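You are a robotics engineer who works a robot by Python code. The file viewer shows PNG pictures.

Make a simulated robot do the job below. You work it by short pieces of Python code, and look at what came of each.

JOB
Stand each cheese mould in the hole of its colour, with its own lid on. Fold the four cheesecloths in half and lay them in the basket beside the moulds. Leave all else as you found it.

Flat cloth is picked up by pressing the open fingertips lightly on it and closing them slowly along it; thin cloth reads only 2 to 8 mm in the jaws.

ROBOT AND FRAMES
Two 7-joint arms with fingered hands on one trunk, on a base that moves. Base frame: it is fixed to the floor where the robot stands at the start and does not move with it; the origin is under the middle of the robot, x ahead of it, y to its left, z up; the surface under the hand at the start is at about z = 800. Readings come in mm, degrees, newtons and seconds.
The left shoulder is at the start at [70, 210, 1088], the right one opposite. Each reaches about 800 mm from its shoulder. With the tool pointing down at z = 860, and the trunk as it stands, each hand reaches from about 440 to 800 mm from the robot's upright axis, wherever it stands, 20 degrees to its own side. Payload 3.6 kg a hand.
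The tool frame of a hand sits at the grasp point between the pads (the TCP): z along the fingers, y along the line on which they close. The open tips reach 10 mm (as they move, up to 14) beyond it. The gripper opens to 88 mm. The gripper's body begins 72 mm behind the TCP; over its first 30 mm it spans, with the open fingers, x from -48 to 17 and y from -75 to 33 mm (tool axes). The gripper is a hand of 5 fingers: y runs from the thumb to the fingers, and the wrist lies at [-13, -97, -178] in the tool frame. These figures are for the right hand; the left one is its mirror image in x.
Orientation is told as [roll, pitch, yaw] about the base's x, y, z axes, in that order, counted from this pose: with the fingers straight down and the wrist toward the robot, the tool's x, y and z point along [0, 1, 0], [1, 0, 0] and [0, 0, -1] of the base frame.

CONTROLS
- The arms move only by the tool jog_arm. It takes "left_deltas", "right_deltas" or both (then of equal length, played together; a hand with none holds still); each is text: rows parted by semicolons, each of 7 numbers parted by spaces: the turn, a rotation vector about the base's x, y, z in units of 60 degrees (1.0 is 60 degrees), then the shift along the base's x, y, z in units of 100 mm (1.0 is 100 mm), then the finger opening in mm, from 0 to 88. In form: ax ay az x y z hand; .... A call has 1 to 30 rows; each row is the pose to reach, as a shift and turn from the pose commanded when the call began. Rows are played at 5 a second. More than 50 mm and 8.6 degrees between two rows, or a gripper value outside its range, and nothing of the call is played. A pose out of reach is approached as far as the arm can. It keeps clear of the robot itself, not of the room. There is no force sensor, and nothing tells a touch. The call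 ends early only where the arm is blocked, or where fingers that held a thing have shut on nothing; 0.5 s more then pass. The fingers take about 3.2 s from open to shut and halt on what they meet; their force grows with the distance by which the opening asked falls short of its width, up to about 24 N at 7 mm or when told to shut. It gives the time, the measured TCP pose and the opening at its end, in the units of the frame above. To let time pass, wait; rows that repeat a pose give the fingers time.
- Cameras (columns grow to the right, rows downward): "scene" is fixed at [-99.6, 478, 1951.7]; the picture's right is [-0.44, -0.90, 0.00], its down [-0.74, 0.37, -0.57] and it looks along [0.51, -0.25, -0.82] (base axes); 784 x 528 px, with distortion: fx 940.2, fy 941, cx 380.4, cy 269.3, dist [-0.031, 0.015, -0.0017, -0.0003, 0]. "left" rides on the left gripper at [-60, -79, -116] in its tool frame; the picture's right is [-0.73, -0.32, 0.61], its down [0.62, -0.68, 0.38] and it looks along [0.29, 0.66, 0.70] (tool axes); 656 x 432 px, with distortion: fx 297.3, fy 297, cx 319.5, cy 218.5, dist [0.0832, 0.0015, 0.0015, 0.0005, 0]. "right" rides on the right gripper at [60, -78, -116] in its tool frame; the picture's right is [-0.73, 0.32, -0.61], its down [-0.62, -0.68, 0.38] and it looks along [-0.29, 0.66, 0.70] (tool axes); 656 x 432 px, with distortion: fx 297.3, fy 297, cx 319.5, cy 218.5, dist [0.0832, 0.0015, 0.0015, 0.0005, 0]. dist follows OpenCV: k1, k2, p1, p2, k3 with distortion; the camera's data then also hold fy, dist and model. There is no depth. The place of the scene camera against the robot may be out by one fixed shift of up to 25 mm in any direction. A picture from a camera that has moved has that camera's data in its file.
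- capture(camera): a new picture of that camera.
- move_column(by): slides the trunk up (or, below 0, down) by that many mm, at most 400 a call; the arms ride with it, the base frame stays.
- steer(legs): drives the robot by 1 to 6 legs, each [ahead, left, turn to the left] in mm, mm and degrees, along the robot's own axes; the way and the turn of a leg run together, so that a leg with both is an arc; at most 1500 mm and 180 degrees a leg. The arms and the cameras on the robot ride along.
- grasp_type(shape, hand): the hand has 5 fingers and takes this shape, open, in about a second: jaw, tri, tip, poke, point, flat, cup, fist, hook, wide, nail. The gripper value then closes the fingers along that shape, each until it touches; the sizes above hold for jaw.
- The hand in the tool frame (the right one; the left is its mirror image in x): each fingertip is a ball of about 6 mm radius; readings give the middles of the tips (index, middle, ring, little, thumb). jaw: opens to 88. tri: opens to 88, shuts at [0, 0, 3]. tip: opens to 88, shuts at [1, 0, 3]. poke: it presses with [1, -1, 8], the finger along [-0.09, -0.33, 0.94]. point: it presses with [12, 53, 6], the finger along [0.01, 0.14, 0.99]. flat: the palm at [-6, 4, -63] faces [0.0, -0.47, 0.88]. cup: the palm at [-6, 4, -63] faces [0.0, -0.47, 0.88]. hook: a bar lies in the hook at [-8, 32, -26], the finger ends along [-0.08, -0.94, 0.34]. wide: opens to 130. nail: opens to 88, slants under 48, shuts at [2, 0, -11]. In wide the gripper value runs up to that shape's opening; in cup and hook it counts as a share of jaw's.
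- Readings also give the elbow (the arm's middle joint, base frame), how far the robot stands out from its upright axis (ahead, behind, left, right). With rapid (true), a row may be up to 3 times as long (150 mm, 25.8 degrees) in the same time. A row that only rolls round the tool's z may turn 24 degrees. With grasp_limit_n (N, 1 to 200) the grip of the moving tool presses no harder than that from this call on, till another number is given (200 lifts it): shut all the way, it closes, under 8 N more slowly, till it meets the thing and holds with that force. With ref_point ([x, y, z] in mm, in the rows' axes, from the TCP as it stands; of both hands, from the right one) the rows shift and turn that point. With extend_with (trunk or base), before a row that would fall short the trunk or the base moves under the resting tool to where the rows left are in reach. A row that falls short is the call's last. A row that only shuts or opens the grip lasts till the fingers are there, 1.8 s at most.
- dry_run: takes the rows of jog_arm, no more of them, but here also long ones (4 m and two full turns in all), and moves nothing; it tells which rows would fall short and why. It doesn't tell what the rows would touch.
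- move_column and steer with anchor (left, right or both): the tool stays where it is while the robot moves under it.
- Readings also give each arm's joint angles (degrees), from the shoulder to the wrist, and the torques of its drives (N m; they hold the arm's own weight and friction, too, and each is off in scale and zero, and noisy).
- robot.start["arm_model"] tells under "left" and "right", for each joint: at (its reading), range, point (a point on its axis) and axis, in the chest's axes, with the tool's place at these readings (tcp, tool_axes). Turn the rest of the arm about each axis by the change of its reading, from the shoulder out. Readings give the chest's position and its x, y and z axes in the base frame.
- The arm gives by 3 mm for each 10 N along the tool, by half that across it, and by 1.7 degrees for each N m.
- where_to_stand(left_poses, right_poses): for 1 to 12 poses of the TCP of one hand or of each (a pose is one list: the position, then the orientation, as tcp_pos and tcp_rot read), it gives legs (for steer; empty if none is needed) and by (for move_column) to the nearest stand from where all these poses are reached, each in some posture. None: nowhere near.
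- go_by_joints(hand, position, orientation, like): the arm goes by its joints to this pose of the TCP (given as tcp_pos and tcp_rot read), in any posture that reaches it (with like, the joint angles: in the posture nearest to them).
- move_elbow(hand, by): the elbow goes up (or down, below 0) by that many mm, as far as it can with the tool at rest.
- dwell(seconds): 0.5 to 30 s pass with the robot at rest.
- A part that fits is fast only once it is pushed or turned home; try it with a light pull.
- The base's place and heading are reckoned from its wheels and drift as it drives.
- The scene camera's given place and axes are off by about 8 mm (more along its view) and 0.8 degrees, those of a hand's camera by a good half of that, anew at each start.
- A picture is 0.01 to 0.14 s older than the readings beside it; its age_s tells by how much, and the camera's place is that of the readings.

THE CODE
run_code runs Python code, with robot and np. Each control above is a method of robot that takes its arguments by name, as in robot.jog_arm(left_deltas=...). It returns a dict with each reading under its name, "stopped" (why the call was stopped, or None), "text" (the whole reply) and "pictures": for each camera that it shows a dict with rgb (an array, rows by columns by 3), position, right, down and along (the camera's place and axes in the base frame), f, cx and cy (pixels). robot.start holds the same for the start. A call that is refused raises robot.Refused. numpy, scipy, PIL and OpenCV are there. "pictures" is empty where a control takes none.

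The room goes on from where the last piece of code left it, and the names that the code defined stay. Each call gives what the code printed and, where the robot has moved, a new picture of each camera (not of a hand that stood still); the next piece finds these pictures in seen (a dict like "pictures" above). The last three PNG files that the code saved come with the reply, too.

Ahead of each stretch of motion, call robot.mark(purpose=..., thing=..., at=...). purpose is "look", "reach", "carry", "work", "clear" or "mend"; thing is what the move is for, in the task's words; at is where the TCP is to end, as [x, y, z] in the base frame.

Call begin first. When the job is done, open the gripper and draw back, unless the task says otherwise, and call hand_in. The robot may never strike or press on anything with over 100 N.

Request:
begin()

```text
The code runs in /workdir/runs/start0.
clock: 0.0
left_tcp_pos: [405.4, 398.8, 988.0]
left_tcp_rot: [-0.1, 0.1, 0.0]
left_width: 87.7
left_shape: jaw
left_fingertips: [[-5.6, 49.0, 1.9], [9.0, 51.1, 3.5], [23.1, 50.1, -0.8], [35.9, 47.2, -16.3], [-0.3, -49.9, 1.4]]
left_joint angles: [24.4, 122.6, -27.5, 127.0, 96.8, -39.2, 29.1]
left_joint torques: [2.94, 8.15, 4.72, -3.13, -0.06, 0.52, 0.07]
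left_elbow: [30.0, 475.9, 1239.0]
right_tcp_pos: [566.7, -13.6, 914.8]
right_tcp_rot: [-0.1, 0.1, 0.0]
right_width: 87.7
right_shape: jaw
right_fingertips: [[4.8, 49.5, 1.4], [-9.5, 50.6, 3.3], [-23.2, 50.3, -0.8], [-36.3, 48.1, -16.4], [0.8, -50.5, 1.8]]
right_joint angles: [106.7, 20.0, -109.7, 97.6, 65.8, -67.6, 85.9]
right_joint torques: [14.24, -0.5, 5.06, -1.88, -0.69, -0.1, -0.05]
right_elbow: [358.0, -289.0, 1164.0]
trunk travel left (down, up): [-624.0, 316.0]
robot x, y, heading: [-2.8, -2.6, 0.0]
stands out: [630.0, 270.0, 550.0, 360.0]
chest position: [2.5, 1.4, 1087.9]
chest axes: [[1.0, 0.0, -0.0023], [0.0, 1.0, -0.0013], [0.0023, 0.0013, 1.0]]
at 0 s; pictures: scene, right, left
```

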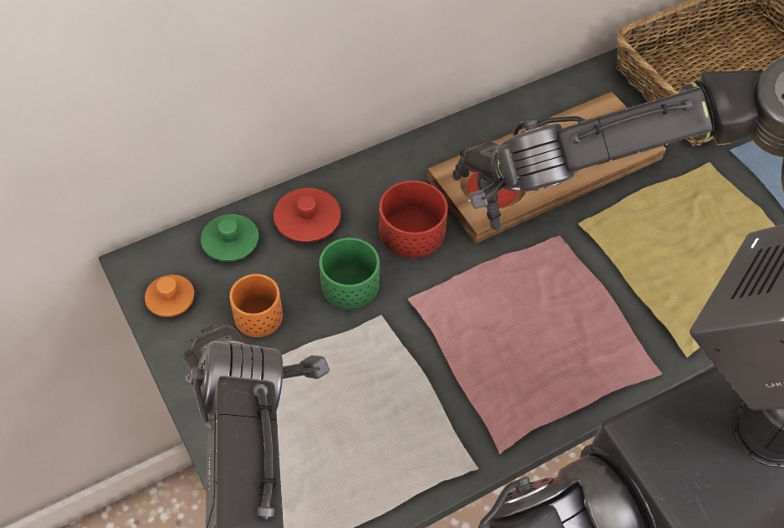

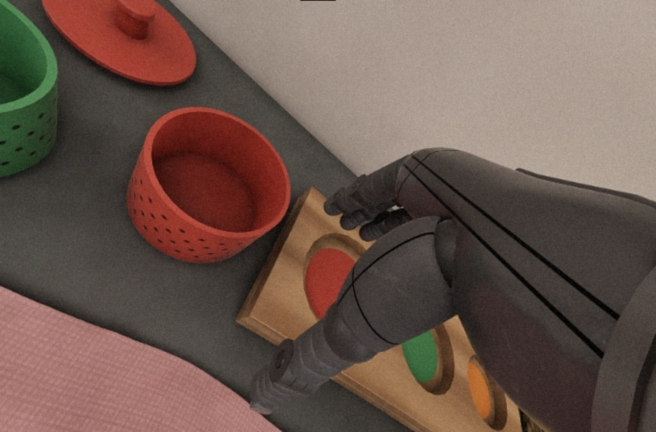

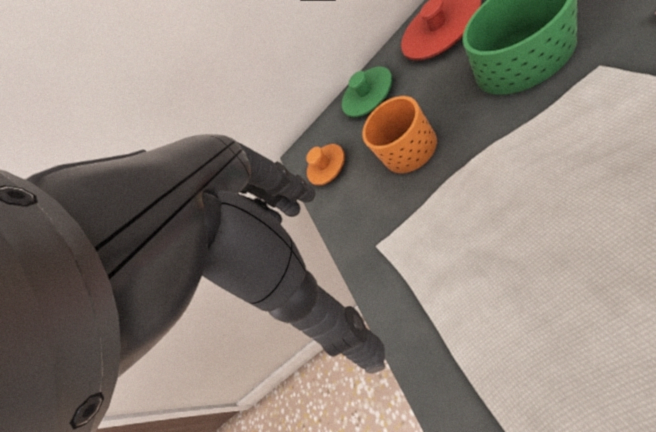

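```python
import cv2, numpy as np
from PIL import Image
print(robot.start.keys())
P0 = robot.start['pictures']
for k,v in P0.items():
    print(k, {kk:(vv if kk!='rgb' else vv.shape) for kk,vv in v.items()})
print(robot.start['arm_model'])
def save(img,name,scale=2,crop=None):
    a=img
    if crop is not None:
        x0,y0,x1,y1=crop; a=a[y0:y1,x0:x1]
    a=cv2.resize(np.ascontiguousarray(a),None,fx=scale,fy=scale,interpolation=cv2.INTER_CUBIC)
    Image.fromarray(a).save(name)
save(P0['scene']['rgb'],'s.png',2)
save(P0['right']['rgb'],'r.png',2)
save(P0['left']['rgb'],'l.png',2)
```

```text
dict_keys(['stopped', 'text', 'clock', 'left_tcp_pos', 'left_tcp_rot', 'left_width', 'left_shape', 'left_fingertips', 'left_joint angles', 'left_joint torques', 'left_elbow', 'right_tcp_pos', 'right_tcp_rot', 'right_width', 'right_shape', 'right_fingertips', 'right_joint angles', 'right_joint torques', 'right_elbow', 'trunk travel left (down, up)', 'robot x, y, heading', 'stands out', 'chest position', 'chest axes', 'pictures', 'arm_model'])
scene {'position': array([ -99.6,  478. , 1951.7]), 'right': array([-0.4448, -0.8956,  0.    ]), 'down': array([-0.7378,  0.3664, -0.5669]), 'along': array([ 0.5077, -0.2522, -0.8238]), 'f': 940.2, 'cx': 380.4, 'cy': 269.3, 'fy': 941.0, 'dist': array([-0.031 ,  0.015 , -0.0017, -0.0003,  0.    ]), 'model': 'radial', 'age_s': 0.077, 'rgb': (528, 784, 3)}
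right {'position': array([ 487.6,   46.1, 1030.9]), 'right': array([ 0.323 , -0.7251,  0.6082]), 'down': array([-0.682 , -0.6239, -0.3817]), 'along': array([ 0.6562, -0.2915, -0.696 ]), 'f': 297.3, 'cx': 319.5, 'cy': 218.5, 'fy': 297.0, 'dist': array([0.0832, 0.0015, 0.0015, 0.0005, 0.    ]), 'model': 'radial', 'age_s': 0.021, 'rgb': (432, 656, 3)}
left {'position': array([ 327.1,  338.7, 1104.5]), 'right': array([-0.3227, -0.7269, -0.6063]), 'down': array([-0.6809,  0.6232, -0.3847]), 'along': array([ 0.6574,  0.2887, -0.6961]), 'f': 297.3, 'cx': 319.5, 'cy': 218.5, 'fy': 297.0, 'dist': array([0.0832, 0.0015, 0.0015, 0.0005, 0.    ]), 'model': 'radial', 'age_s': 0.032, 'rgb': (432, 656, 3)}
{'left': {'at': [24.35, 122.6, -27.5, 126.96, 96.82, -39.17, 29.12], 'range': [[-66.0, 170.0], [-23.0, 147.0], [-147.0, 147.0], [2.0, 144.0], [-164.0, 164.0], [-81.0, 81.0], [-172.0, 172.0]], 'point': [[67.5, 141.0, 0.5], [67.5, 208.9, 0.6], [47.0, 286.4, 45.8], [27.2, 474.4, 151.7], [123.6, 469.7, 136.9], [303.5, 408.8, 80.6], [336.7, 408.8, 36.8]], 'axis': [[0.0, -1.0, -0.0013], [0.9101, -0.0005, 0.4144], [0.2233, -0.8418, -0.4914], [-0.1106, 0.479, -0.8708], [-0.9081, 0.3073, 0.2844], [-0.3879, -0.8733, -0.2948], [-0.6044, -0.0005, 0.7967]], 'slides': [False, False, False, False, False, False, False], 'tcp': [400.9, 396.3, -96.9], 'tool_axes': [[0.0002, 1.0, 0.0008], [1.0, -0.0002, 0.0032], [0.0032, 0.0008, -1.0]]}, 'right': {'at': [106.71, 19.96, -109.74, 97.57, 65.77, -67.62, 85.88], 'range': [[-66.0, 170.0], [-23.0, 147.0], [-147.0, 147.0], [2.0, 144.0], [-164.0, 164.0], [-81.0, 81.0], [-172.0, 172.0]], 'point': [[67.5, -143.7, 0.1], [67.5, -211.7, 0.0], [150.3, -243.1, 25.1], [355.3, -290.7, 76.8], [409.2, -211.2, 59.2], [465.3, -28.6, 7.2], [498.5, -28.6, -36.7]], 'axis': [[0.0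, -1.0, -0.0013], [0.2898, 0.0012, -0.9571], [0.8996, -0.3416, 0.2719], [-0.1624, 0.3163, 0.9346], [0.2833, 0.9223, -0.2629], [0.7953, -0.0727, 0.6018], [0.6034, 0.0002, -0.7974]], 'slides': [False, False, False, False, False, False, False], 'tcp': [562.6, -15.9, -170.4], 'tool_axes': [[0.0005, 1.0, 0.0006], [1.0, -0.0005, 0.002], [0.002, 0.0006, -1.0]]}}
at 0 s; pictures: s.png, r.png, l.png
```

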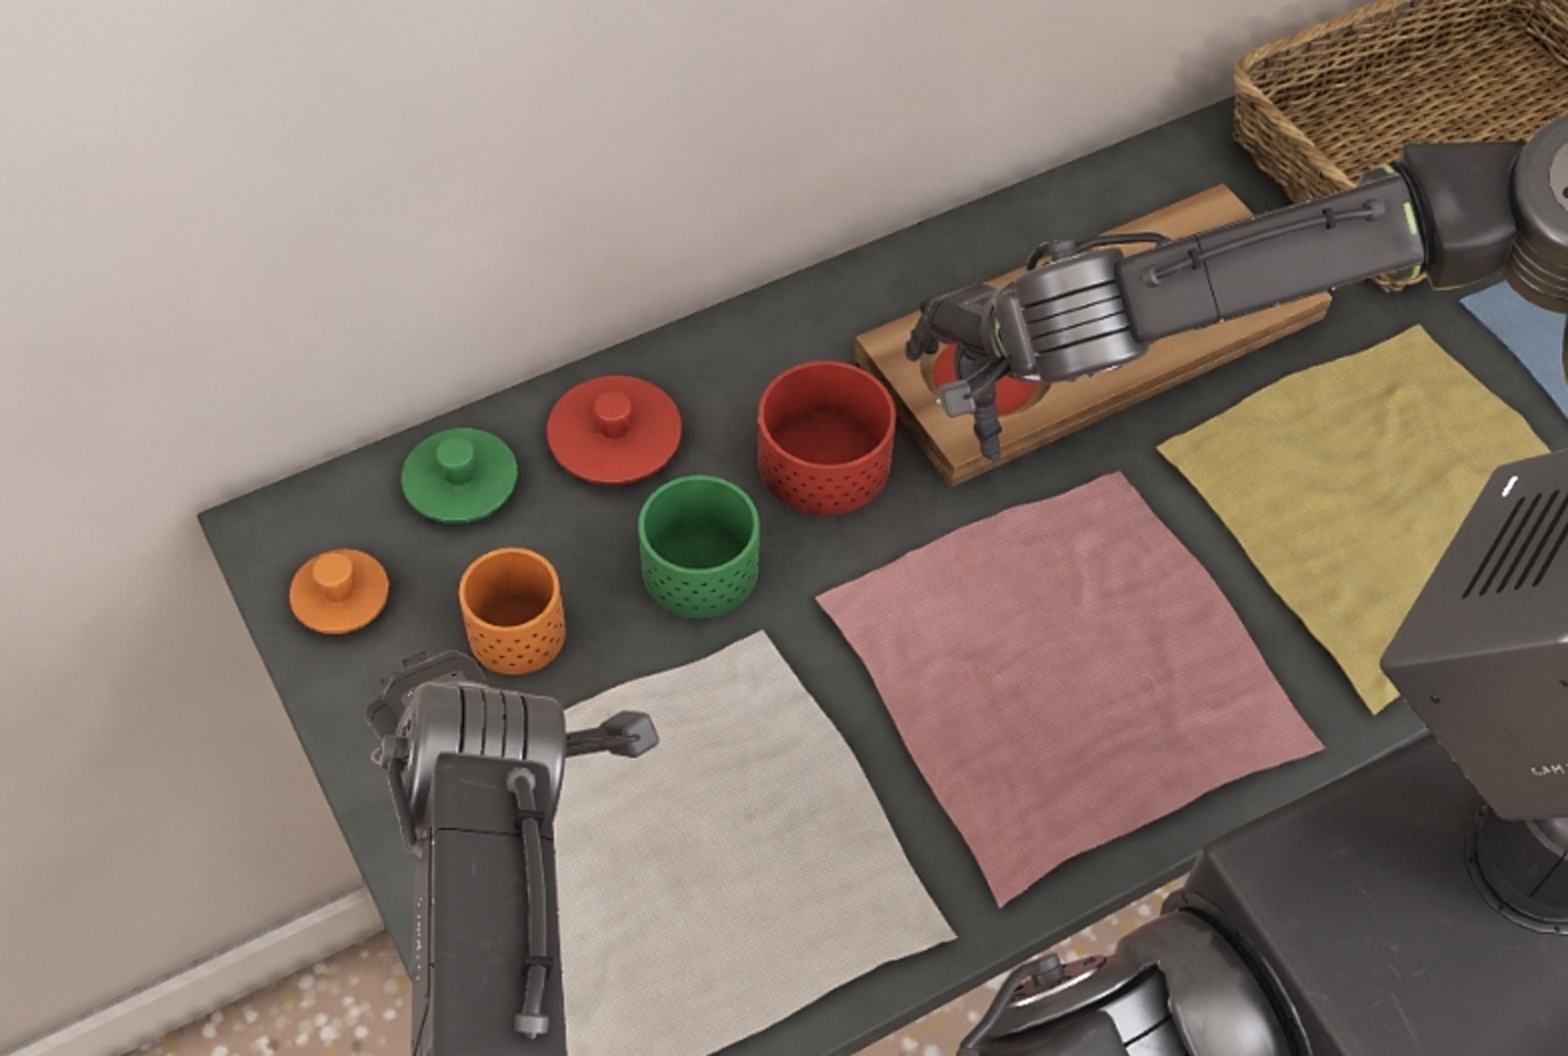

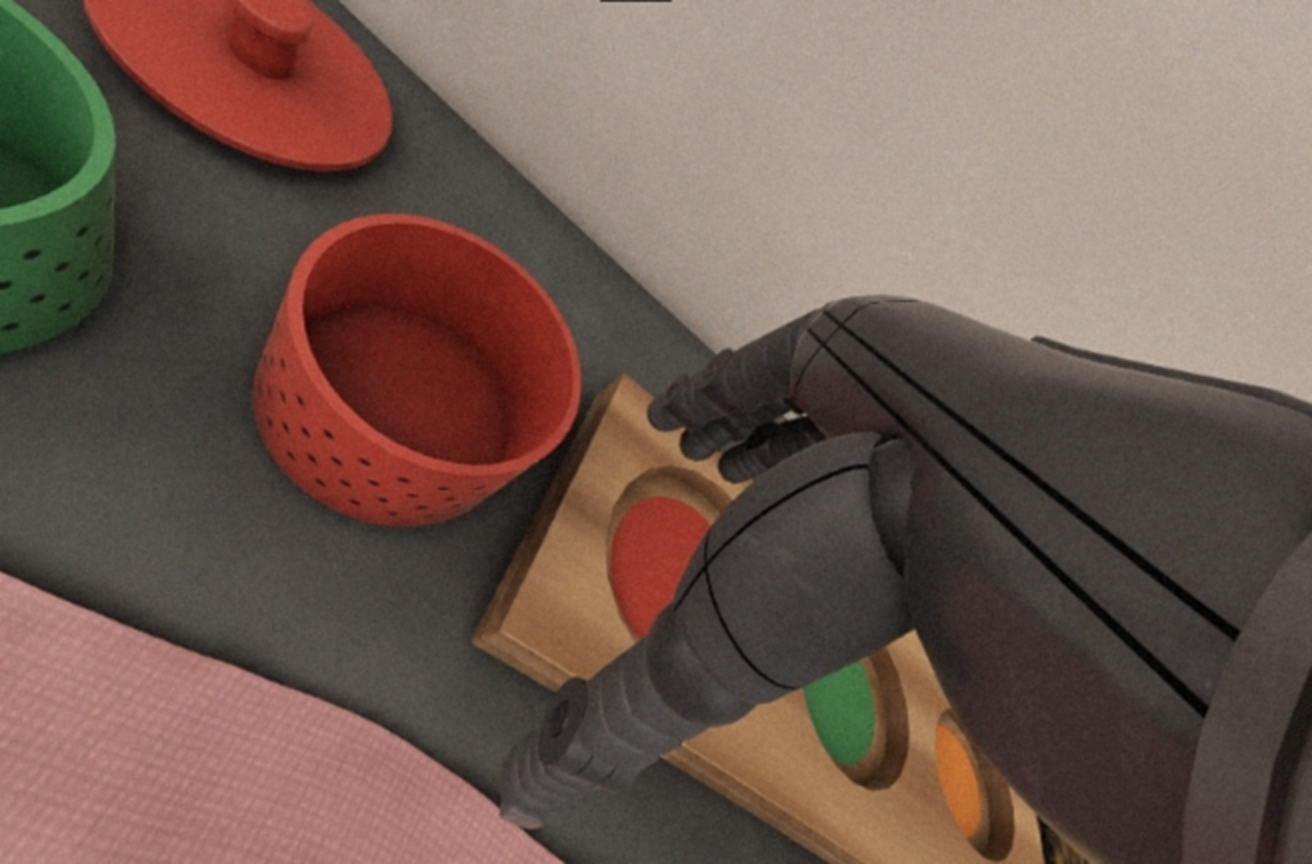

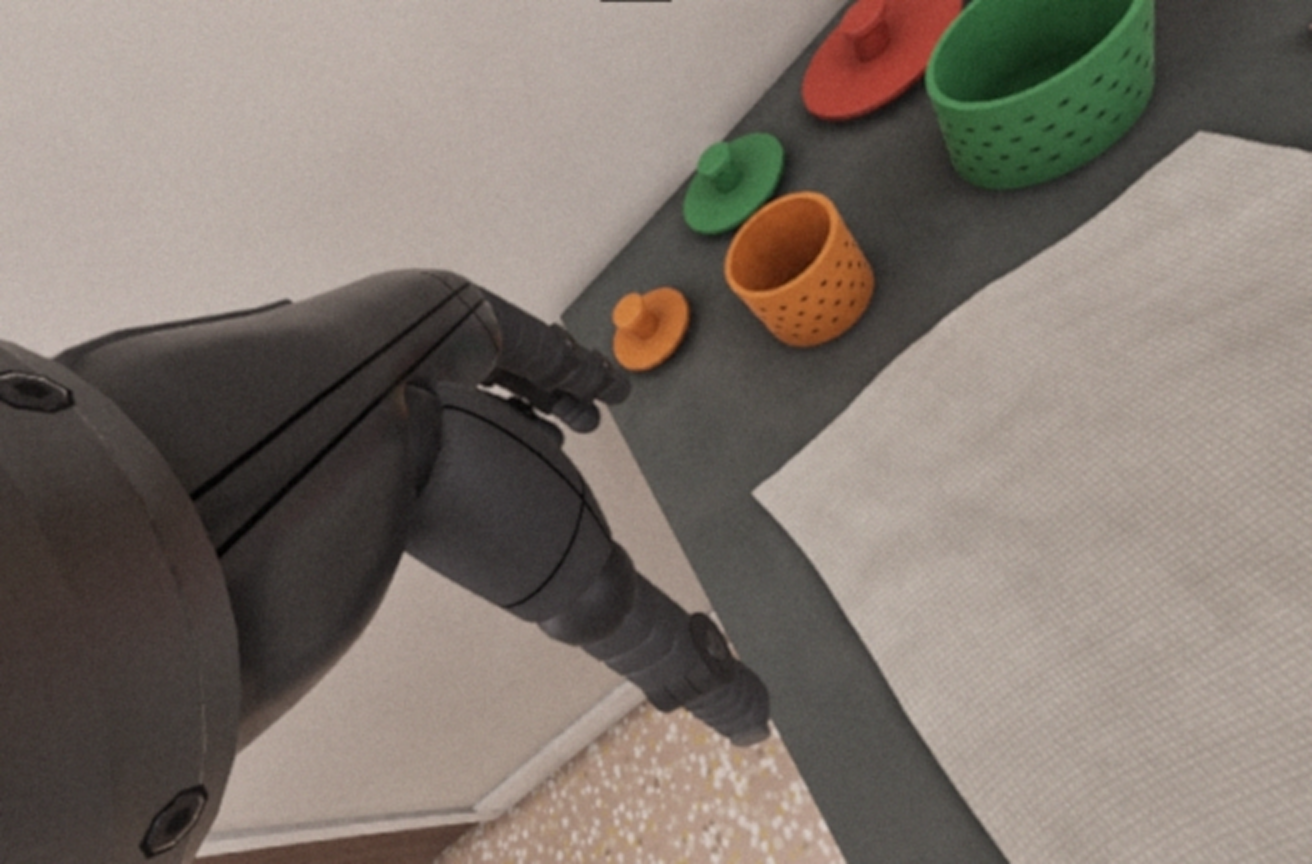

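```python
def Rm(c): return np.array([c['right'],c['down'],c['along']],float)
def Km(c): return np.array([[c['f'],0,c['cx']],[0,c.get('fy',c['f']),c['cy']],[0,0,1]],float)
def ray(c,u,v):
    p=cv2.undistortPointsIter(np.array([[[u,v]]],float),Km(c),np.array(c['dist'],float),None,None,(3,50,1e-9))[0,0]
    d=Rm(c).T@np.array([p[0],p[1],1.]); return np.array(c['position'],float), d/np.linalg.norm(d)
def onz(c,u,v,z):
    o,d=ray(c,u,v); return o+d*(z-o[2])/d[2]
def proj(c,P):
    P=np.atleast_2d(np.array(P,float)); q=(P-c['position'])@Rm(c).T
    x=q[:,0]/q[:,2]; y=q[:,1]/q[:,2]; k1,k2,p1,p2,k3=c['dist']; r2=x*x+y*y
    s=1+k1*r2+k2*r2*r2+k3*r2**3
    xd=x*s+2*p1*x*y+p2*(r2+2*x*x); yd=y*s+p1*(r2+2*y*y)+2*p2*x*y
    return np.stack([c['f']*xd+c['cx'],c.get('fy',c['f'])*yd+c['cy']],1)
def tri(*obs):
    A=np.zeros((3,3)); b=np.zeros(3); rs=[]
    for c,u,v in obs:
        o,d=ray(c,u,v); M=np.eye(3)-np.outer(d,d); A+=M; b+=M@o; rs.append((o,M))
    P=np.linalg.solve(A,b)
    return P.round(1),[round(float(np.linalg.norm(M@(P-o))),1) for o,M in rs]
h=lambda u,v:((u+.5)/2-.5,(v+.5)/2-.5)
S,R_,L_=P0['scene'],P0['right'],P0['left']
np.set_printoptions(suppress=True,precision=1,linewidth=150)
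print('table corner',tri((S,*h(199,515)),(L_,*h(560,317))))
print('white corner',tri((S,*h(763,631)),(L_,*h(1200,131))))
print('board corner far left',tri((S,*h(857,337)),(R_,*h(624,375))))
print('board corner near left',tri((S,*h(953,470)),(R_,*h(497,629))))
print('orange knob',tri((S,*h(333,568)),(L_,*h(628,309))))
print('green knob',tri((S,*h(455,452)),(L_,*h(715,159))))
print('red knob',tri((S,*h(613,405)),(L_,*h(863,17)),(R_,*h(275,10))))
for n,p in dict(tc=(199,515),tfar=(1233,98),tleft=(412,980),tnear1=(860,1050),tnear2=(1425,733),w1=(763,631),w2=(957,939),p1=(816,598),p2=(1120,472),p3=(1324,748),p4=(1002,907),y1=(1157,448),y2=(1420,325),y3=(1374,714),b1=(1460,300)).items():
    print(n,onz(S,*h(*p),800))
print(onz(L_,*h(752,492),800),onz(L_,*h(1200,131),800),onz(L_,*h(560,317),800))
```

```text
table corner (array([833.1, 495. , 780.2]), [0.4, 0.4])
white corner (array([520.6, 165.9, 824.1]), [3.6, 3.6])
board corner far left (array([769.2, -38.2, 772.2]), [4.9, 4.9])
board corner near left (array([536.9,   8.4, 904.8]), [4.4, 4.4])
orange knob (array([716.7, 420. , 815.1]), [0.4, 0.4])
green knob (array([773.1, 299.5, 819.2]), [3.6, 3.6])
red knob (array([733.1, 183.3, 838.4]), [10.7, 4.2, 11.8])
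tc [817.7 494.4 800. ]
tfar [ 849.3 -461.8  800. ]
tleft [402.2 479.1 800. ]
tnear1 [233.8 243.1 800. ]
tnear2 [ 257.2 -215.9  800. ]
w1 [537.8 160.  800. ]
w2 [271.1 151.8 800. ]
p1 [545.9 112.9 800. ]
p2 [ 543.9 -147.3  800. ]
p3 [ 279.2 -145.6  800. ]
p4 [277.3 114.2 800. ]
y1 [ 550.7 -185.3  800. ]
y2 [ 560.8 -445.7  800. ]
y3 [ 285.5 -193.1  800. ]
b1 [ 567.9 -492.1  800. ]
[519.6 413.8 800. ] [532.7 150.8 800. ] [801.7 485.7 800. ]
at 0 s; pictures: none, as the robot has not moved
```

```python
save(S['rgb'],'s.png',4,(125,165,485,350))
save(R_['rgb'],'r.png',3,(0,0,420,340))
save(L_['rgb'],'l.png',4,(270,0,610,200))
```

```text
at 0 s; pictures: s.png, r.png, l.png
```

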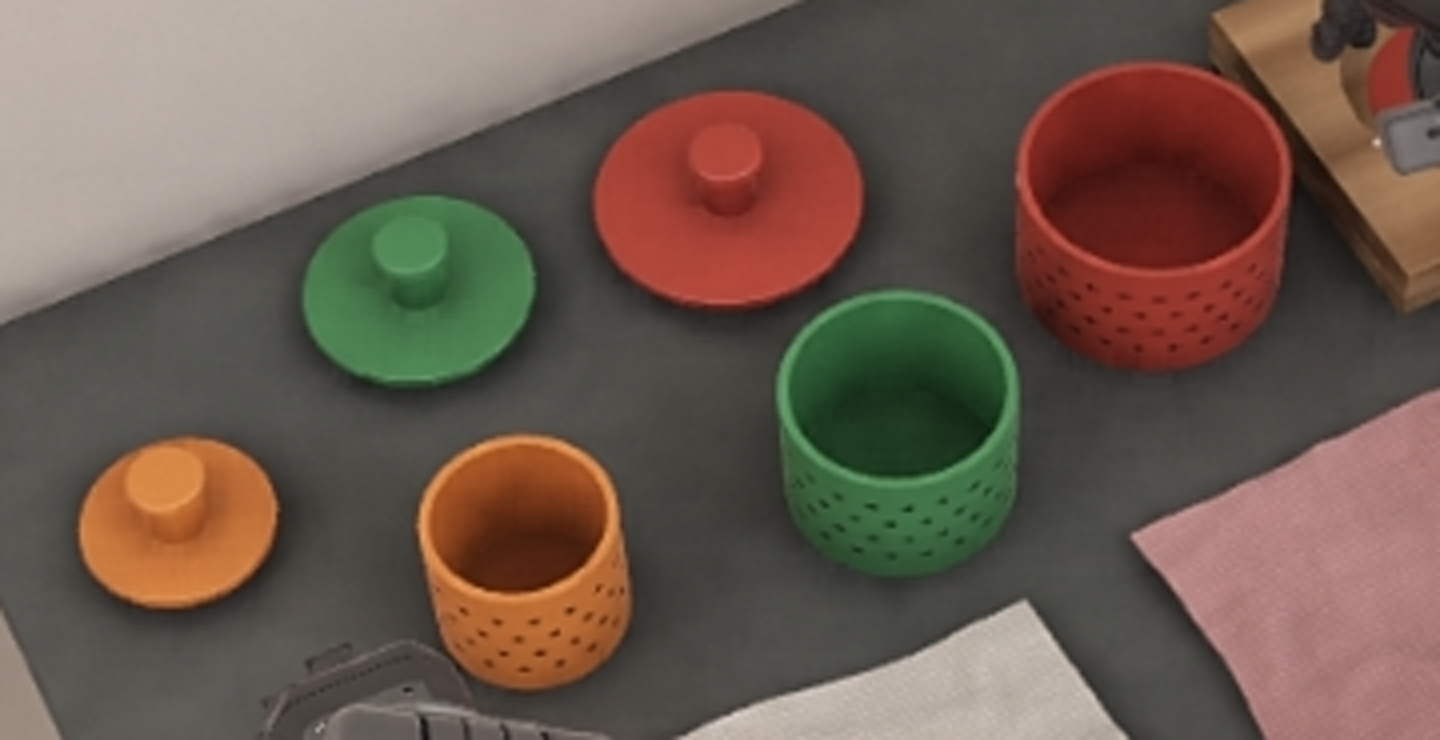

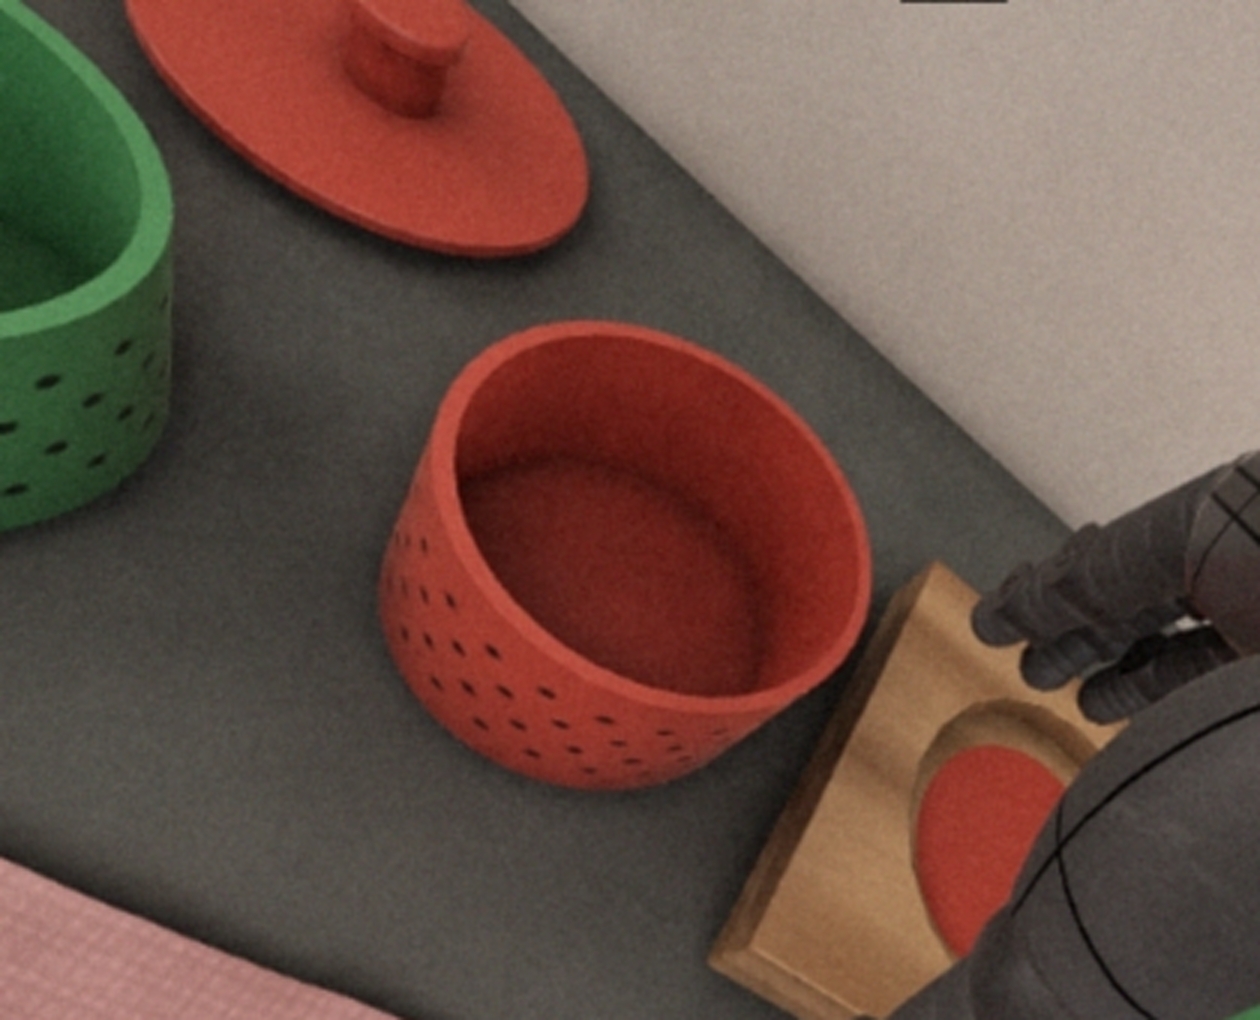

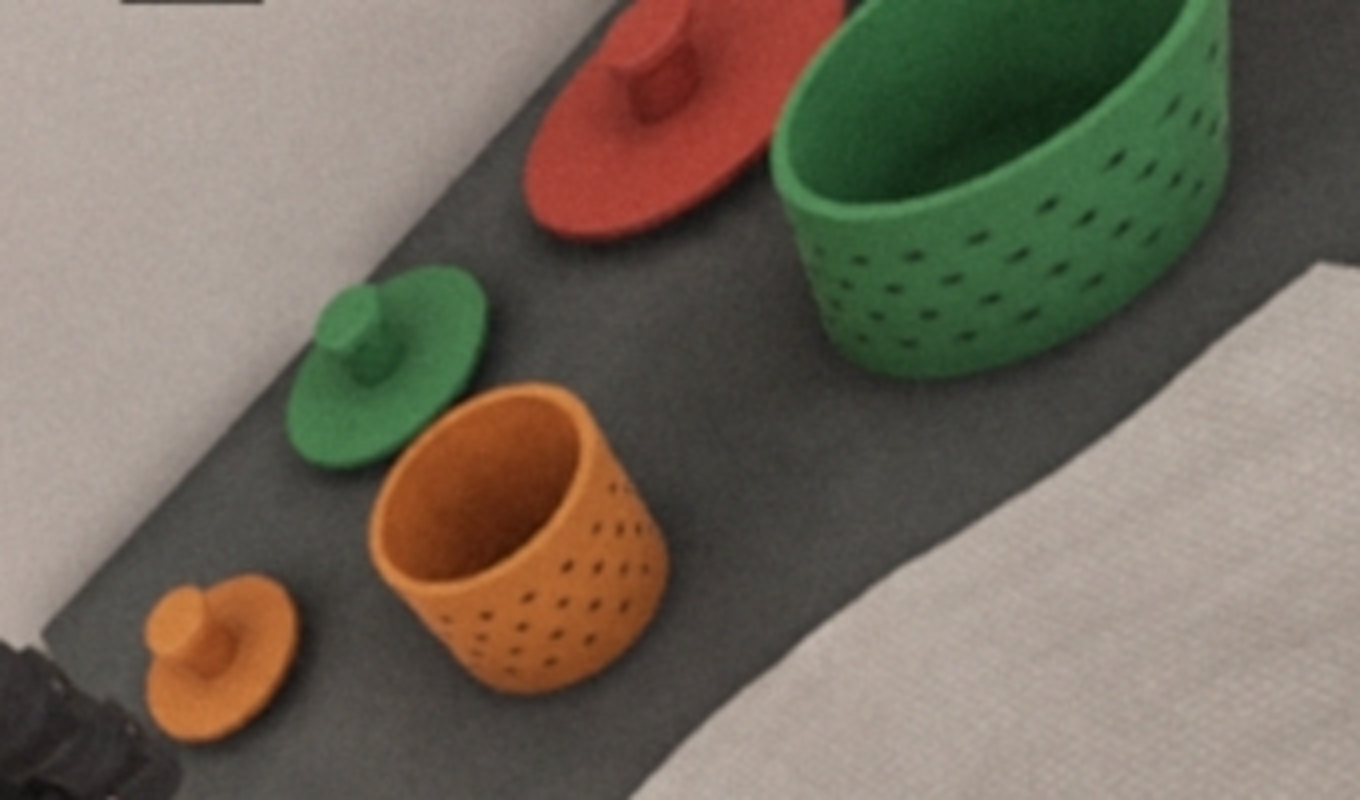

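```python
from scipy.spatial.transform import Rotation as Rot
from scipy.optimize import least_squares
from scipy import ndimage as ndi
from scipy.spatial import ConvexHull
R0=np.array([[0,1,0],[1,0,0],[0,0,-1]],float).T
def rpy2R(r): return Rot.from_euler('xyz',r,degrees=True).as_matrix()@R0
def R2rpy(R): return Rot.from_matrix(R@R0.T).as_euler('xyz',degrees=True)
CAL={'scene':np.zeros(6),'left':np.zeros(6),'right':np.zeros(6)}
def cc(c,name,cal=None):
    # corrected camera: shift and turn in the camera's own axes
    k=(cal or CAL)[name]; R=Rm(c); 
    U,_,Vt=np.linalg.svd(R); R=U@Vt
    d=dict(c); d['position']=np.array(c['position'],float)+R.T@k[:3]
    R2=Rot.from_rotvec(np.radians(k[3:])).as_matrix()@R
    d['right'],d['down'],d['along']=R2; return d
def chroma(img,col):
    a=img.astype(float); r,g,b=a[...,0],a[...,1],a[...,2]
    if col=='red': return r-g
    if col=='orange': return r-b
    if col=='green': return g-r
def cmask(img,col):
    hsv=cv2.cvtColor(cv2.GaussianBlur(img,(3,3),0),cv2.COLOR_RGB2HSV); H,Sa,V=[hsv[...,i].astype(int) for i in range(3)]
    if col=='red': return ((H<6)|(H>174))&(Sa>135)&(V>40)
    if col=='orange': return (H>=7)&(H<18)&(Sa>150)&(V>50)
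    if col=='green': return (H>50)&(H<80)&(Sa>80)&(V>30)
def outline(img,col,seed,step=3,excl=None):
    m=cmask(img,col); m=ndi.binary_fill_holes(ndi.binary_closing(m,iterations=1)|m)
    lab,n=ndi.label(m); l=lab[int(seed[1]),int(seed[0])]; assert l>0
    m=lab==l
    cs,_=cv2.findContours(m.astype(np.uint8),cv2.RETR_EXTERNAL,cv2.CHAIN_APPROX_NONE); c=max(cs,key=len)[:,0].astype(float)
    cs_=ndi.gaussian_filter1d(c,3,axis=0,mode='wrap'); t=np.roll(cs_,-1,0)-np.roll(cs_,1,0); t/=np.linalg.norm(t,axis=1)[:,None]+1e-9
    nrm=np.stack([-t[:,1],t[:,0]],1)
    if np.mean(np.sum(nrm*(cs_-cs_.mean(0)),1))<0: nrm=-nrm
    ch=ndi.gaussian_filter(chroma(img,col),0.6); out=[]; s=np.arange(-4,4.01,0.25); Hh,W=ch.shape
    for p,n_ in list(zip(cs_,nrm))[::step]:
        if p[0]<5 or p[1]<5 or p[0]>W-6 or p[1]>Hh-6: continue
        if excl is not None and excl(*p): continue
        q=p[None]+s[:,None]*n_[None]; v=ndi.map_coordinates(ch,[q[:,1],q[:,0]],order=3,mode='nearest',prefilter=False)
        g=-np.gradient(v); i=np.argmax(g)
        if i<4 or i>len(s)-5: continue
        w=np.clip(g[i-4:i+5]-0.5*g[i],0,None); out.append(p+n_*np.sum(w*s[i-4:i+5])/w.sum())
    return np.array(out)
TH=np.linspace(0,2*np.pi,72,endpoint=False)
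def circ(x,y,z,r): return np.stack([x+r*np.cos(TH),y+r*np.sin(TH),np.full_like(TH,z)],1)
def hulld(pp,pts):
    e=ConvexHull(pp).equations; return (pts@e[:,:2].T+e[:,2]).max(1)
def cyl_d(c,x,y,z0,z1,r,pts,r0=None):
    return hulld(proj(c,np.vstack([circ(x,y,z0,r if r0 is None else r0),circ(x,y,z1,r)])),pts)
OBS=[]
def addobs(cam,name,obj,col,seed,excl=None,step=3):
    pts=outline(cam['rgb'],col,seed,step,excl); OBS.append((cam,name,obj,pts)); return len(pts)
print(addobs(S,'scene','mr','red',(412,240)),addobs(S,'scene','mg','green',(350,295)),addobs(S,'scene','mo','orange',(257,322)),
addobs(S,'scene','lr','red',(306,230)),addobs(S,'scene','lg','green',(229,250)),addobs(S,'scene','lo','orange',(168,308)),
addobs(R_,'right','mr','red',(200,240)),addobs(R_,'right','mg','green',(20,130)),addobs(R_,'right','lr','red',(150,60)),
addobs(L_,'left','mg','green',(510,70)),addobs(L_,'left','mo','orange',(410,150)),addobs(L_,'left','lr','red',(420,45),lambda u,v:u>455),addobs(L_,'left','lg','green',(360,105),lambda u,v:(u>368 and v>93)),addobs(L_,'left','lo','orange',(322,175)))
OBJ={'mr':[650,60,50,62],'mg':[620,190,41,62],'mo':[620,330,33,62],'lr':[750,170,52,8],'lg':[760,290,43,8],'lo':[705,415,35,8]}
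ZT=790.; KN=[13,20,12] # knob radius, head z0 above disc top, head height
def model_d(c,obj,p,zt,kn,pts):
    x,y,r,hh=p
    if obj[0]=='m': return cyl_d(c,x,y,zt,zt+hh,r,pts)
    d=cyl_d(c,x,y,zt+hh-3,zt+hh,r,pts); d2=cyl_d(c,x,y,zt+hh+kn[1]-8,zt+hh+kn[1],kn[0],pts)
    return np.minimum(d,d2)
PTS=[ # shared points: list of (cam,name,u,v), z relative to the table or None
 ([(S,'scene',*h(199,515)),(L_,'left',*h(560,317))],0),
 ([(S,'scene',*h(763,631)),(L_,'left',*h(1200,131))],2),
 ([(S,'scene',*h(953,486)),(R_,'right',*h(473,642))],0),
 ([(S,'scene',*h(857,337)),(R_,'right',*h(624,375))],None),
]
KTOP=[(S,'scene','lo',(125+166/4-.4,165+477/4-.4)),(S,'scene','lg',(125+409/4-.4,165+244/4-.4)),(S,'scene','lr',(125+725/4-.4,165+152/4-.4)),
      (L_,'left','lo',(270+175/4-.4,622/4-.4)),(L_,'left','lg',(270+347/4-.4,318/4-.4))]
def bundle():
    names=list(OBJ)
    x0=np.concatenate([CAL['scene'],CAL['left'],CAL['right'],[ZT],KN[:2]]+[OBJ[n] for n in names]+[tri(*[(cc(c,n),u,v) for c,n,u,v in o])[0] for o,z in PTS])
    def unpack(x):
        cal={'scene':x[:6],'left':x[6:12],'right':x[12:18]}; ob={n:x[21+4*i:25+4*i] for i,n in enumerate(names)}
        return cal,x[18],x[19:21],ob,x[21+4*len(names):].reshape(-1,3)
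    def f(x):
        cal,zt,kn,ob,pp=unpack(x); r=[]
        for c,n,o,pts in OBS: r.append(model_d(cc(c,n,cal),o,ob[o],zt,kn,pts)/0.8)
        for (o,z),P in zip(PTS,pp):
            for c,n,u,v in o: r.append((proj(cc(c,n,cal),P)[0]-[u,v])/0.7)
            if z is not None: r.append([(P[2]-zt-z)/1.5])
        for c,n,o,uv in KTOP: r.append((proj(cc(c,n,cal),[ob[o][0],ob[o][1],zt+ob[o][3]+kn[1]])[0]-uv)/0.5)
        r+= [cal['scene']/np.array([14,14,16,.6,.6,.6]),cal['left']/np.array([2.5,2.5,3,.3,.3,.3]),cal['right']/np.array([2.5,2.5,3,.3,.3,.3]),[(zt-800)/10]]
        return np.concatenate(r)
    s=least_squares(f,x0,loss='soft_l1',f_scale=1.5); 
    sd=np.sqrt(np.diag(np.linalg.pinv(s.jac.T@s.jac)))
    return unpack(s.x),unpack(sd),np.sqrt(np.mean(s.fun**2))
(cal,zt,kn,ob,pp),sd,rms=bundle()
np.set_printoptions(precision=2)
print(rms,cal,zt,kn,ob,pp,sd,sep='\n')
```

```text
72 64 56 58 49 43 149 58 78 74 66 34 39 38
0.8875650411590368
{'scene': array([ 5.37, 18.95, 21.3 , -0.3 , -0.27,  0.44]), 'left': array([ 1.12,  1.62, -5.55,  0.51, -0.1 , -0.66]), 'right': array([ 0.41, -3.25,  3.97,  0.07, -0.8 , -0.08])}
806.2929893555591
[14.47 25.32]
{'mr': array([631.85,  50.1 ,  49.36,  56.7 ]), 'mg': array([584.06, 174.34,  41.35,  57.66]), 'mo': array([591.32, 312.3 ,  33.64,  57.03]), 'lr': array([723.56, 179.73,  50.57,   7.58]), 'lg': array([733.92, 299.91,  42.47,   7.55]), 'lo': array([674.28, 413.14,  34.58,   8.66])}
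[[786.3  483.16 805.45]
 [517.07 157.48 808.28]
 [569.94 -24.61 806.2 ]
 [712.45 -19.58 827.78]]
({'scene': array([ 5.26,  4.7 , 11.79,  0.2 ,  0.22,  0.23]), 'left': array([2.32, 2.46, 3.42, 0.24, 0.17, 0.22]), 'right': array([2.28, 2.62, 3.79, 0.2 , 0.2 , 0.2 ])}, np.float64(4.498704796208911), array([0.54, 0.55]), {'mr': array([4.14, 2.94, 0.58, 0.74]), 'mg': array([3.73, 2.32, 0.48, 0.76]), 'mo': array([3.84, 2.59, 0.42, 0.87]), 'lr': array([4.97, 2.58, 0.61, 0.68]), 'lg': array([5.15, 2.84, 0.53, 1.21]), 'lo': array([4.69, 3.47, 0.44, 1.35])}, array([[6.  , 4.39, 4.75],
       [3.49, 2.46, 4.7 ],
       [3.8 , 3.55, 4.72],
       [6.51, 4.  , 6.13]]))
at 0 s; pictures: none, as the robot has not moved
```

```python
def tips_world(st,hand):
    R=rpy2R(st[hand+'_tcp_rot']); return np.array(st[hand+'_fingertips'])@R.T+np.array(st[hand+'_tcp_pos'])
def draw(cam,name,items,fn,scale=3,crop=None,cal=None,rad=None):
    a=cam['rgb']; x0,y0=0,0
    if crop is not None: x0,y0,x1,y1=crop; a=a[y0:y1,x0:x1]
    a=cv2.resize(np.ascontiguousarray(a),None,fx=scale,fy=scale,interpolation=cv2.INTER_CUBIC)
    c=cc(cam,name,cal)
    for P,col in items:
        P=np.atleast_2d(P); dep=(P-c['position'])@c['along']; q=(proj(c,P)-[x0,y0]+.5)*scale-.5
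        for (u,v),d in zip(q,dep):
            if d<=0 or abs(u)>5000 or abs(v)>5000: continue
            cv2.circle(a,(int(round(u)),int(round(v))),1,col,-1)
            if rad and len(P)<=10: cv2.circle(a,(int(round(u)),int(round(v))),int(rad*c['f']/d*scale),col,1)
    Image.fromarray(a).save(fn)
st=robot.start
draw(R_,'right',[(tips_world(st,'right'),(0,255,255))],'r.png',4,(220,160,440,432),rad=6)
draw(L_,'left',[(tips_world(st,'left'),(0,255,255))],'l.png',4,(220,140,440,400),rad=6)
draw(S,'scene',[(tips_world(st,'right'),(0,255,255))],'s.png',7,(420,110,600,250),rad=6)
AM=st['arm_model']
def fk(hand,q,chest=(2.5,1.4,1087.9),head=0,full=False):
    m=AM[hand]; R=np.eye(3); t=np.zeros(3); pts=[]
    for i in range(7):
        a=np.array(m['axis'][i]); a=a/np.linalg.norm(a); p=np.array(m['point'][i]); pts.append(R@p+t)
        Ri=Rot.from_rotvec(a*np.radians(q[i]-m['at'][i])).as_matrix()
        t=t+R@(p-Ri@p); R=R@Ri
    H=Rot.from_euler('z',head,degrees=True).as_matrix()
    P=H@(R@np.array(m['tcp'])+t)+chest; Rt=H@R@np.array(m['tool_axes']).T
    if full: return P,Rt,np.array(pts)@H.T+chest
    return P,Rt
for hd in ('left','right'):
    P,Rt=fk(hd,st[hd+'_joint angles']); print(P,R2rpy(Rt))
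def ik(hand,P,rpy,q0,chest=(2.5,1.4,1087.9),head=0,margin=3):
    m=AM[hand]; lo,hi=np.array(m['range']).T; lo=lo+margin; hi=hi-margin; Rt=rpy2R(rpy); q0=np.clip(np.array(q0,float),lo+.01,hi-.01)
    def f(q):
        p,R=fk(hand,q,chest,head); return np.concatenate([p-P,np.degrees(Rot.from_matrix(R@Rt.T).as_rotvec())*3,(q-q0)*0.01])
    s=least_squares(f,q0,bounds=(lo,hi)); return s.x.round(0),round(float(np.linalg.norm(s.fun[:6])),1)
```

```text
[403.29 397.56 991.13] [ 0.08 -0.19 -0.06]
[564.95 -14.42 917.6 ] [ 0.11 -0.08 -0.04]
at 0 s; pictures: r.png, l.png, s.png
```

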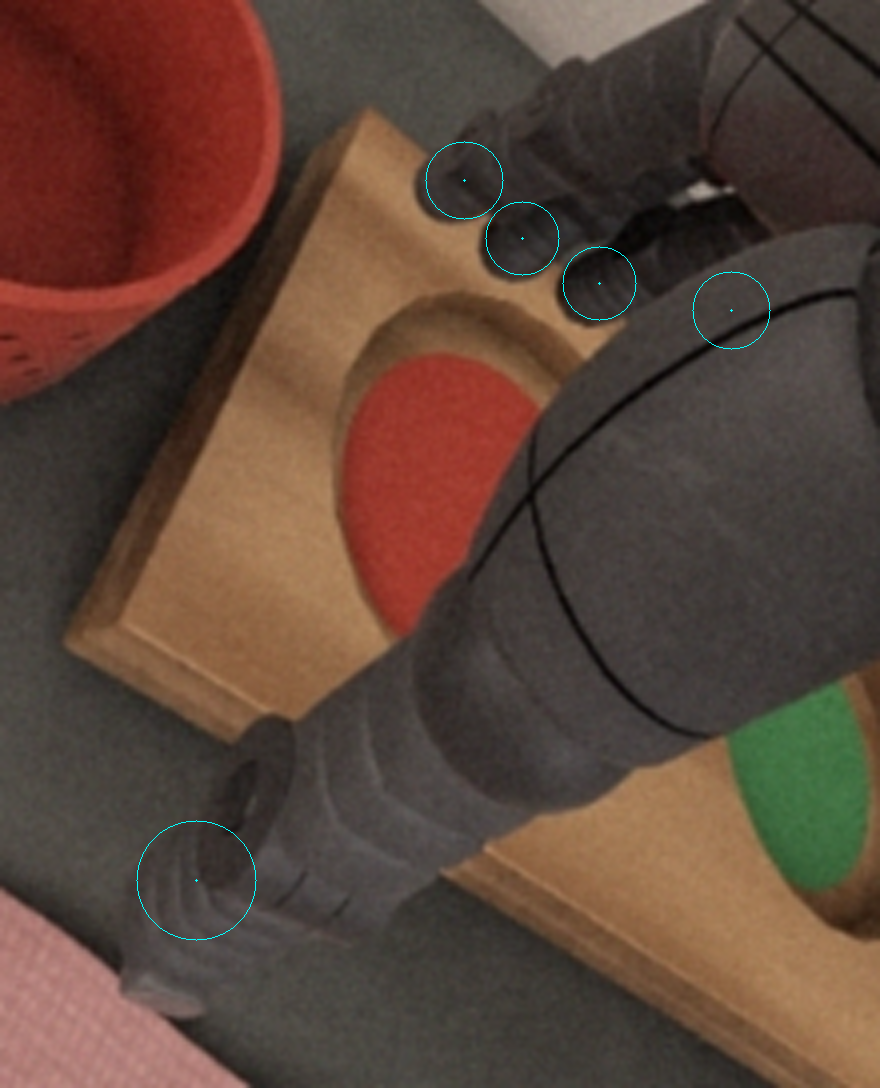

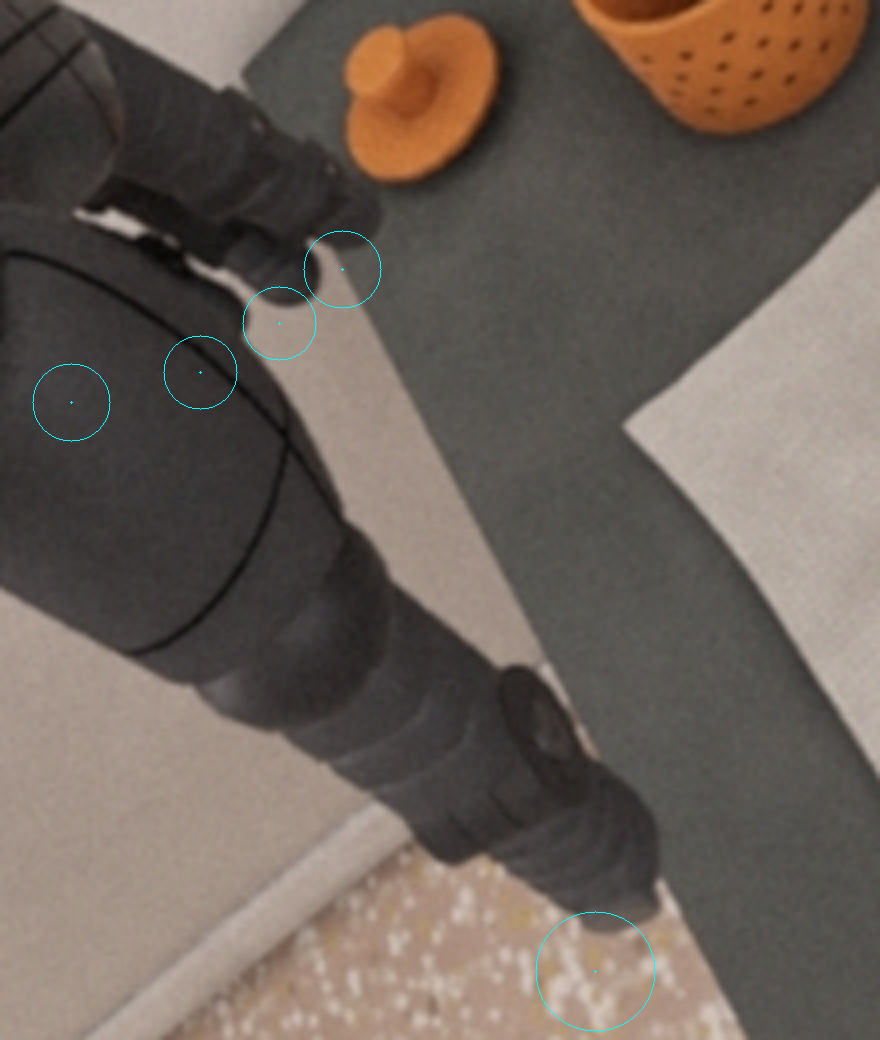

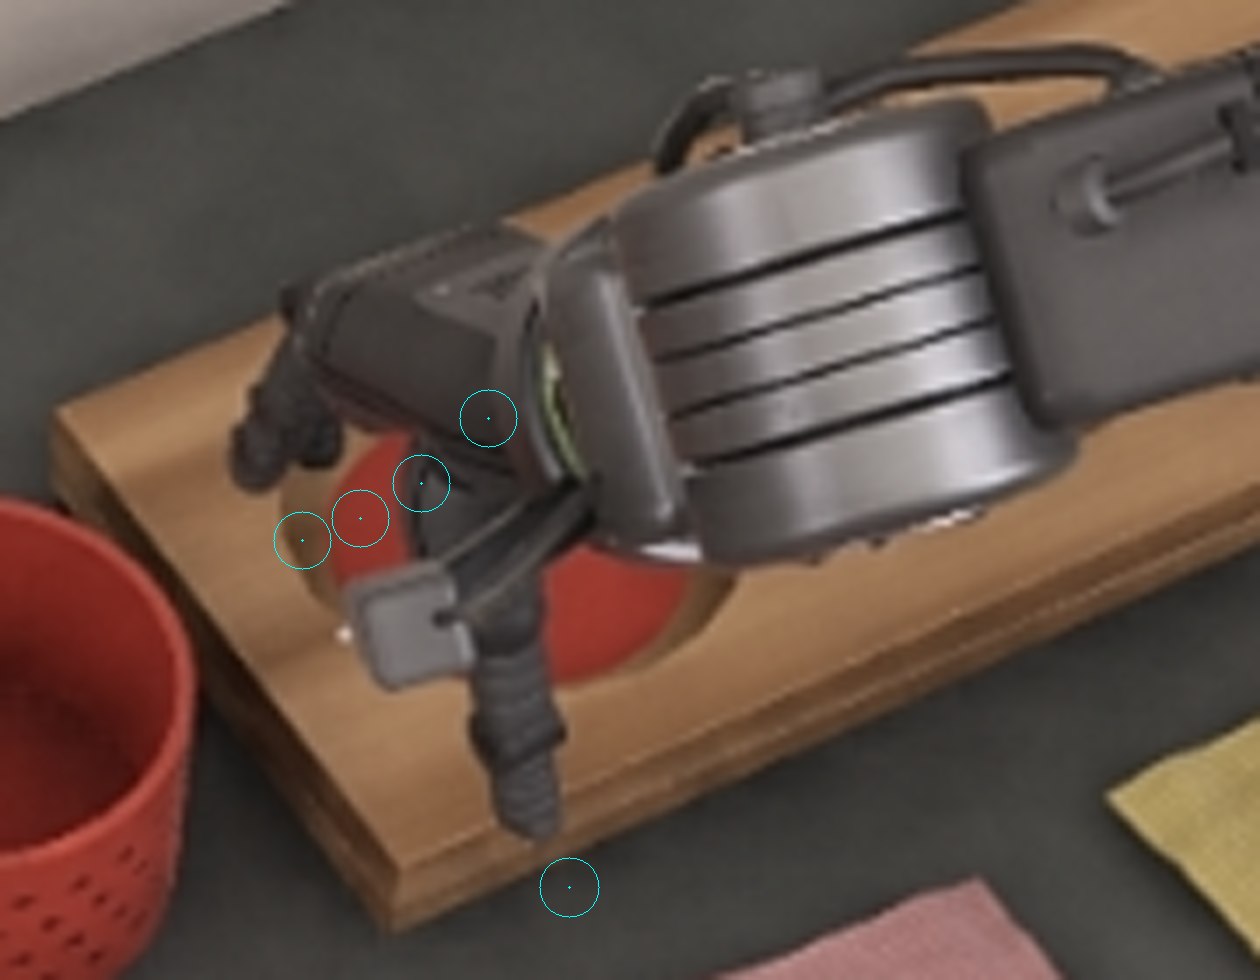

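```python
def cp(x0,y0,s): return lambda u,v:(x0+(u+.5)/s-.5,y0+(v+.5)/s-.5)
TR,TL=tips_world(st,'right'),tips_world(st,'left')
a,b,c_=cp(220,160,4),cp(220,140,4),cp(420,110,7)
KNOWN=[(R_,'right',TR[0],a(455,183),1.2),(R_,'right',TR[1],a(517,241),1.2),(R_,'right',TR[2],a(595,286),1.2),(R_,'right',TR[4],a(182,945),4),
       (L_,'left',TL[0],b(343,212),1.2),(L_,'left',TL[1],b(285,270),1.2),(L_,'left',TL[4],b(600,865),4),
       (S,'scene',TR[0],c_(258,462),.7),(S,'scene',TR[1],c_(318,440),.7),(S,'scene',TR[4],c_(533,808),.8)]
CIRC=[]  # (cam,name,obj,pts): points on a flat circle obj=[x,y,r,h above table]
ZOBS=[(800,6)]
def bundle(verbose=True):
    global CAL,ZT,KN,PP
    names=list(OBJ)
    x0=np.concatenate([CAL['scene'],CAL['left'],CAL['right'],[ZT],KN[:2]]+[OBJ[n] for n in names]+[tri(*[(cc(c,n),u,v) for c,n,u,v in o])[0] for o,z in PTS])
    def unpack(x):
        cal={'scene':x[:6],'left':x[6:12],'right':x[12:18]}; ob={n:x[21+4*i:25+4*i] for i,n in enumerate(names)}
        return cal,x[18],x[19:21],ob,x[21+4*len(names):].reshape(-1,3)
    def f(x,parts=False):
        cal,zt,kn,ob,pp=unpack(x); r=[]; cache={}
        def C(c,n):
            if id(c) not in cache: cache[id(c)]=cc(c,n,cal)
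            return cache[id(c)]
        for c,n,o,pts in OBS: r.append(model_d(C(c,n),o,ob[o],zt,kn,pts)/1.0)
        for c,n,o,pts in CIRC: r.append(hulld(proj(C(c,n),circ(ob[o][0],ob[o][1],zt+ob[o][3],ob[o][2])),pts)/0.8)
        for (o,z),P in zip(PTS,pp):
            for c,n,u,v in o: r.append((proj(C(c,n),P)[0]-[u,v])/0.7)
            if z is not None: r.append([(P[2]-zt-z)/1.5])
        for c,n,o,uv in KTOP: r.append((proj(C(c,n),[ob[o][0],ob[o][1],zt+ob[o][3]+kn[1]])[0]-uv)/0.5)
        for c,n,P,uv,sg in KNOWN: r.append((proj(C(c,n),P)[0]-uv)/sg)
        r+=[cal['scene']/np.array([14,14,16,.6,.6,.6]),cal['left']/np.array([4,4,5,.35,.35,.35]),cal['right']/np.array([4,4,5,.35,.35,.35]),[(zt-z)/s for z,s in ZOBS]]
        r+=[fn(ob) for fn in EXTRA]
        return r if parts else np.concatenate(r)
    s=least_squares(f,x0,loss='soft_l1',f_scale=1.5,max_nfev=40)
    sd=unpack(np.sqrt(np.diag(np.linalg.pinv(s.jac.T@s.jac))))
    CAL,ZT,KN,ob,PP=unpack(s.x); OBJ.update(ob)
    if verbose:
        print('rms',np.sqrt(np.mean(s.fun**2)).round(2),'ZT',round(ZT,1),'+-',round(sd[1],1),'knob',KN)
        for k in CAL: print(k,CAL[k],sd[0][k])
        for k in ob: print(k,ob[k],'+-',sd[3][k])
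        print(PP)
        print([round(float(np.sqrt(np.mean(np.square(p)))),1) for p in f(s.x,True)])
EXTRA=[]
bundle()
save(R_['rgb'],'r.png',4,(230,180,560,432))
```

```text
rms 0.71 ZT 798.9 +- 2.1 knob [14.73 25.75]
scene [-0.45 23.6   5.   -0.35 -0.44  0.24] [5.18 5.01 4.04 0.22 0.22 0.16]
left [-0.84  7.76 -3.89  0.32 -0.15 -0.84] [0.8  0.89 1.75 0.23 0.17 0.13]
right [-1.44 -1.38  6.08  0.16 -0.85 -0.22] [0.78 0.7  1.76 0.2  0.21 0.16]
mr [633.96  49.42  50.26  57.77] +- [1.7  0.78 0.28 0.52]
mg [585.71 176.1   42.05  58.85] +- [1.62 0.54 0.21 0.53]
mo [593.77 316.4   34.2   58.12] +- [1.91 0.69 0.25 0.73]
lr [727.49 181.01  51.45   8.05] +- [2.31 0.69 0.28 0.76]
lg [738.44 303.18  43.2    8.13] +- [2.77 0.87 0.3  1.42]
lo [678.11 418.54  35.16   9.45] +- [2.7  1.2  0.27 1.57]
[[792.77 489.22 798.21]
 [517.55 159.25 800.87]
 [570.69 -26.43 798.75]
 [715.32 -21.61 821.22]]
[0.2, 0.2, 0.1, 0.2, 0.1, 0.1, 0.2, 2.6, 0.4, 0.3, 0.1, 0.3, 0.5, 0.2, 0.4, 0.7, 0.4, 0.4, 0.2, 0.0, 0.5, 0.2, 0.1, 0.1, 0.1, 0.8, 0.3, 0.1, 0.5, 0.5, 0.4, 0.3, 0.6, 0.6, 0.4, 0.4, 0.4, 0.4, 0.6, 1.1, 0.8, 1.4, 1.2, 0.2]
at 0 s; pictures: r.png
```

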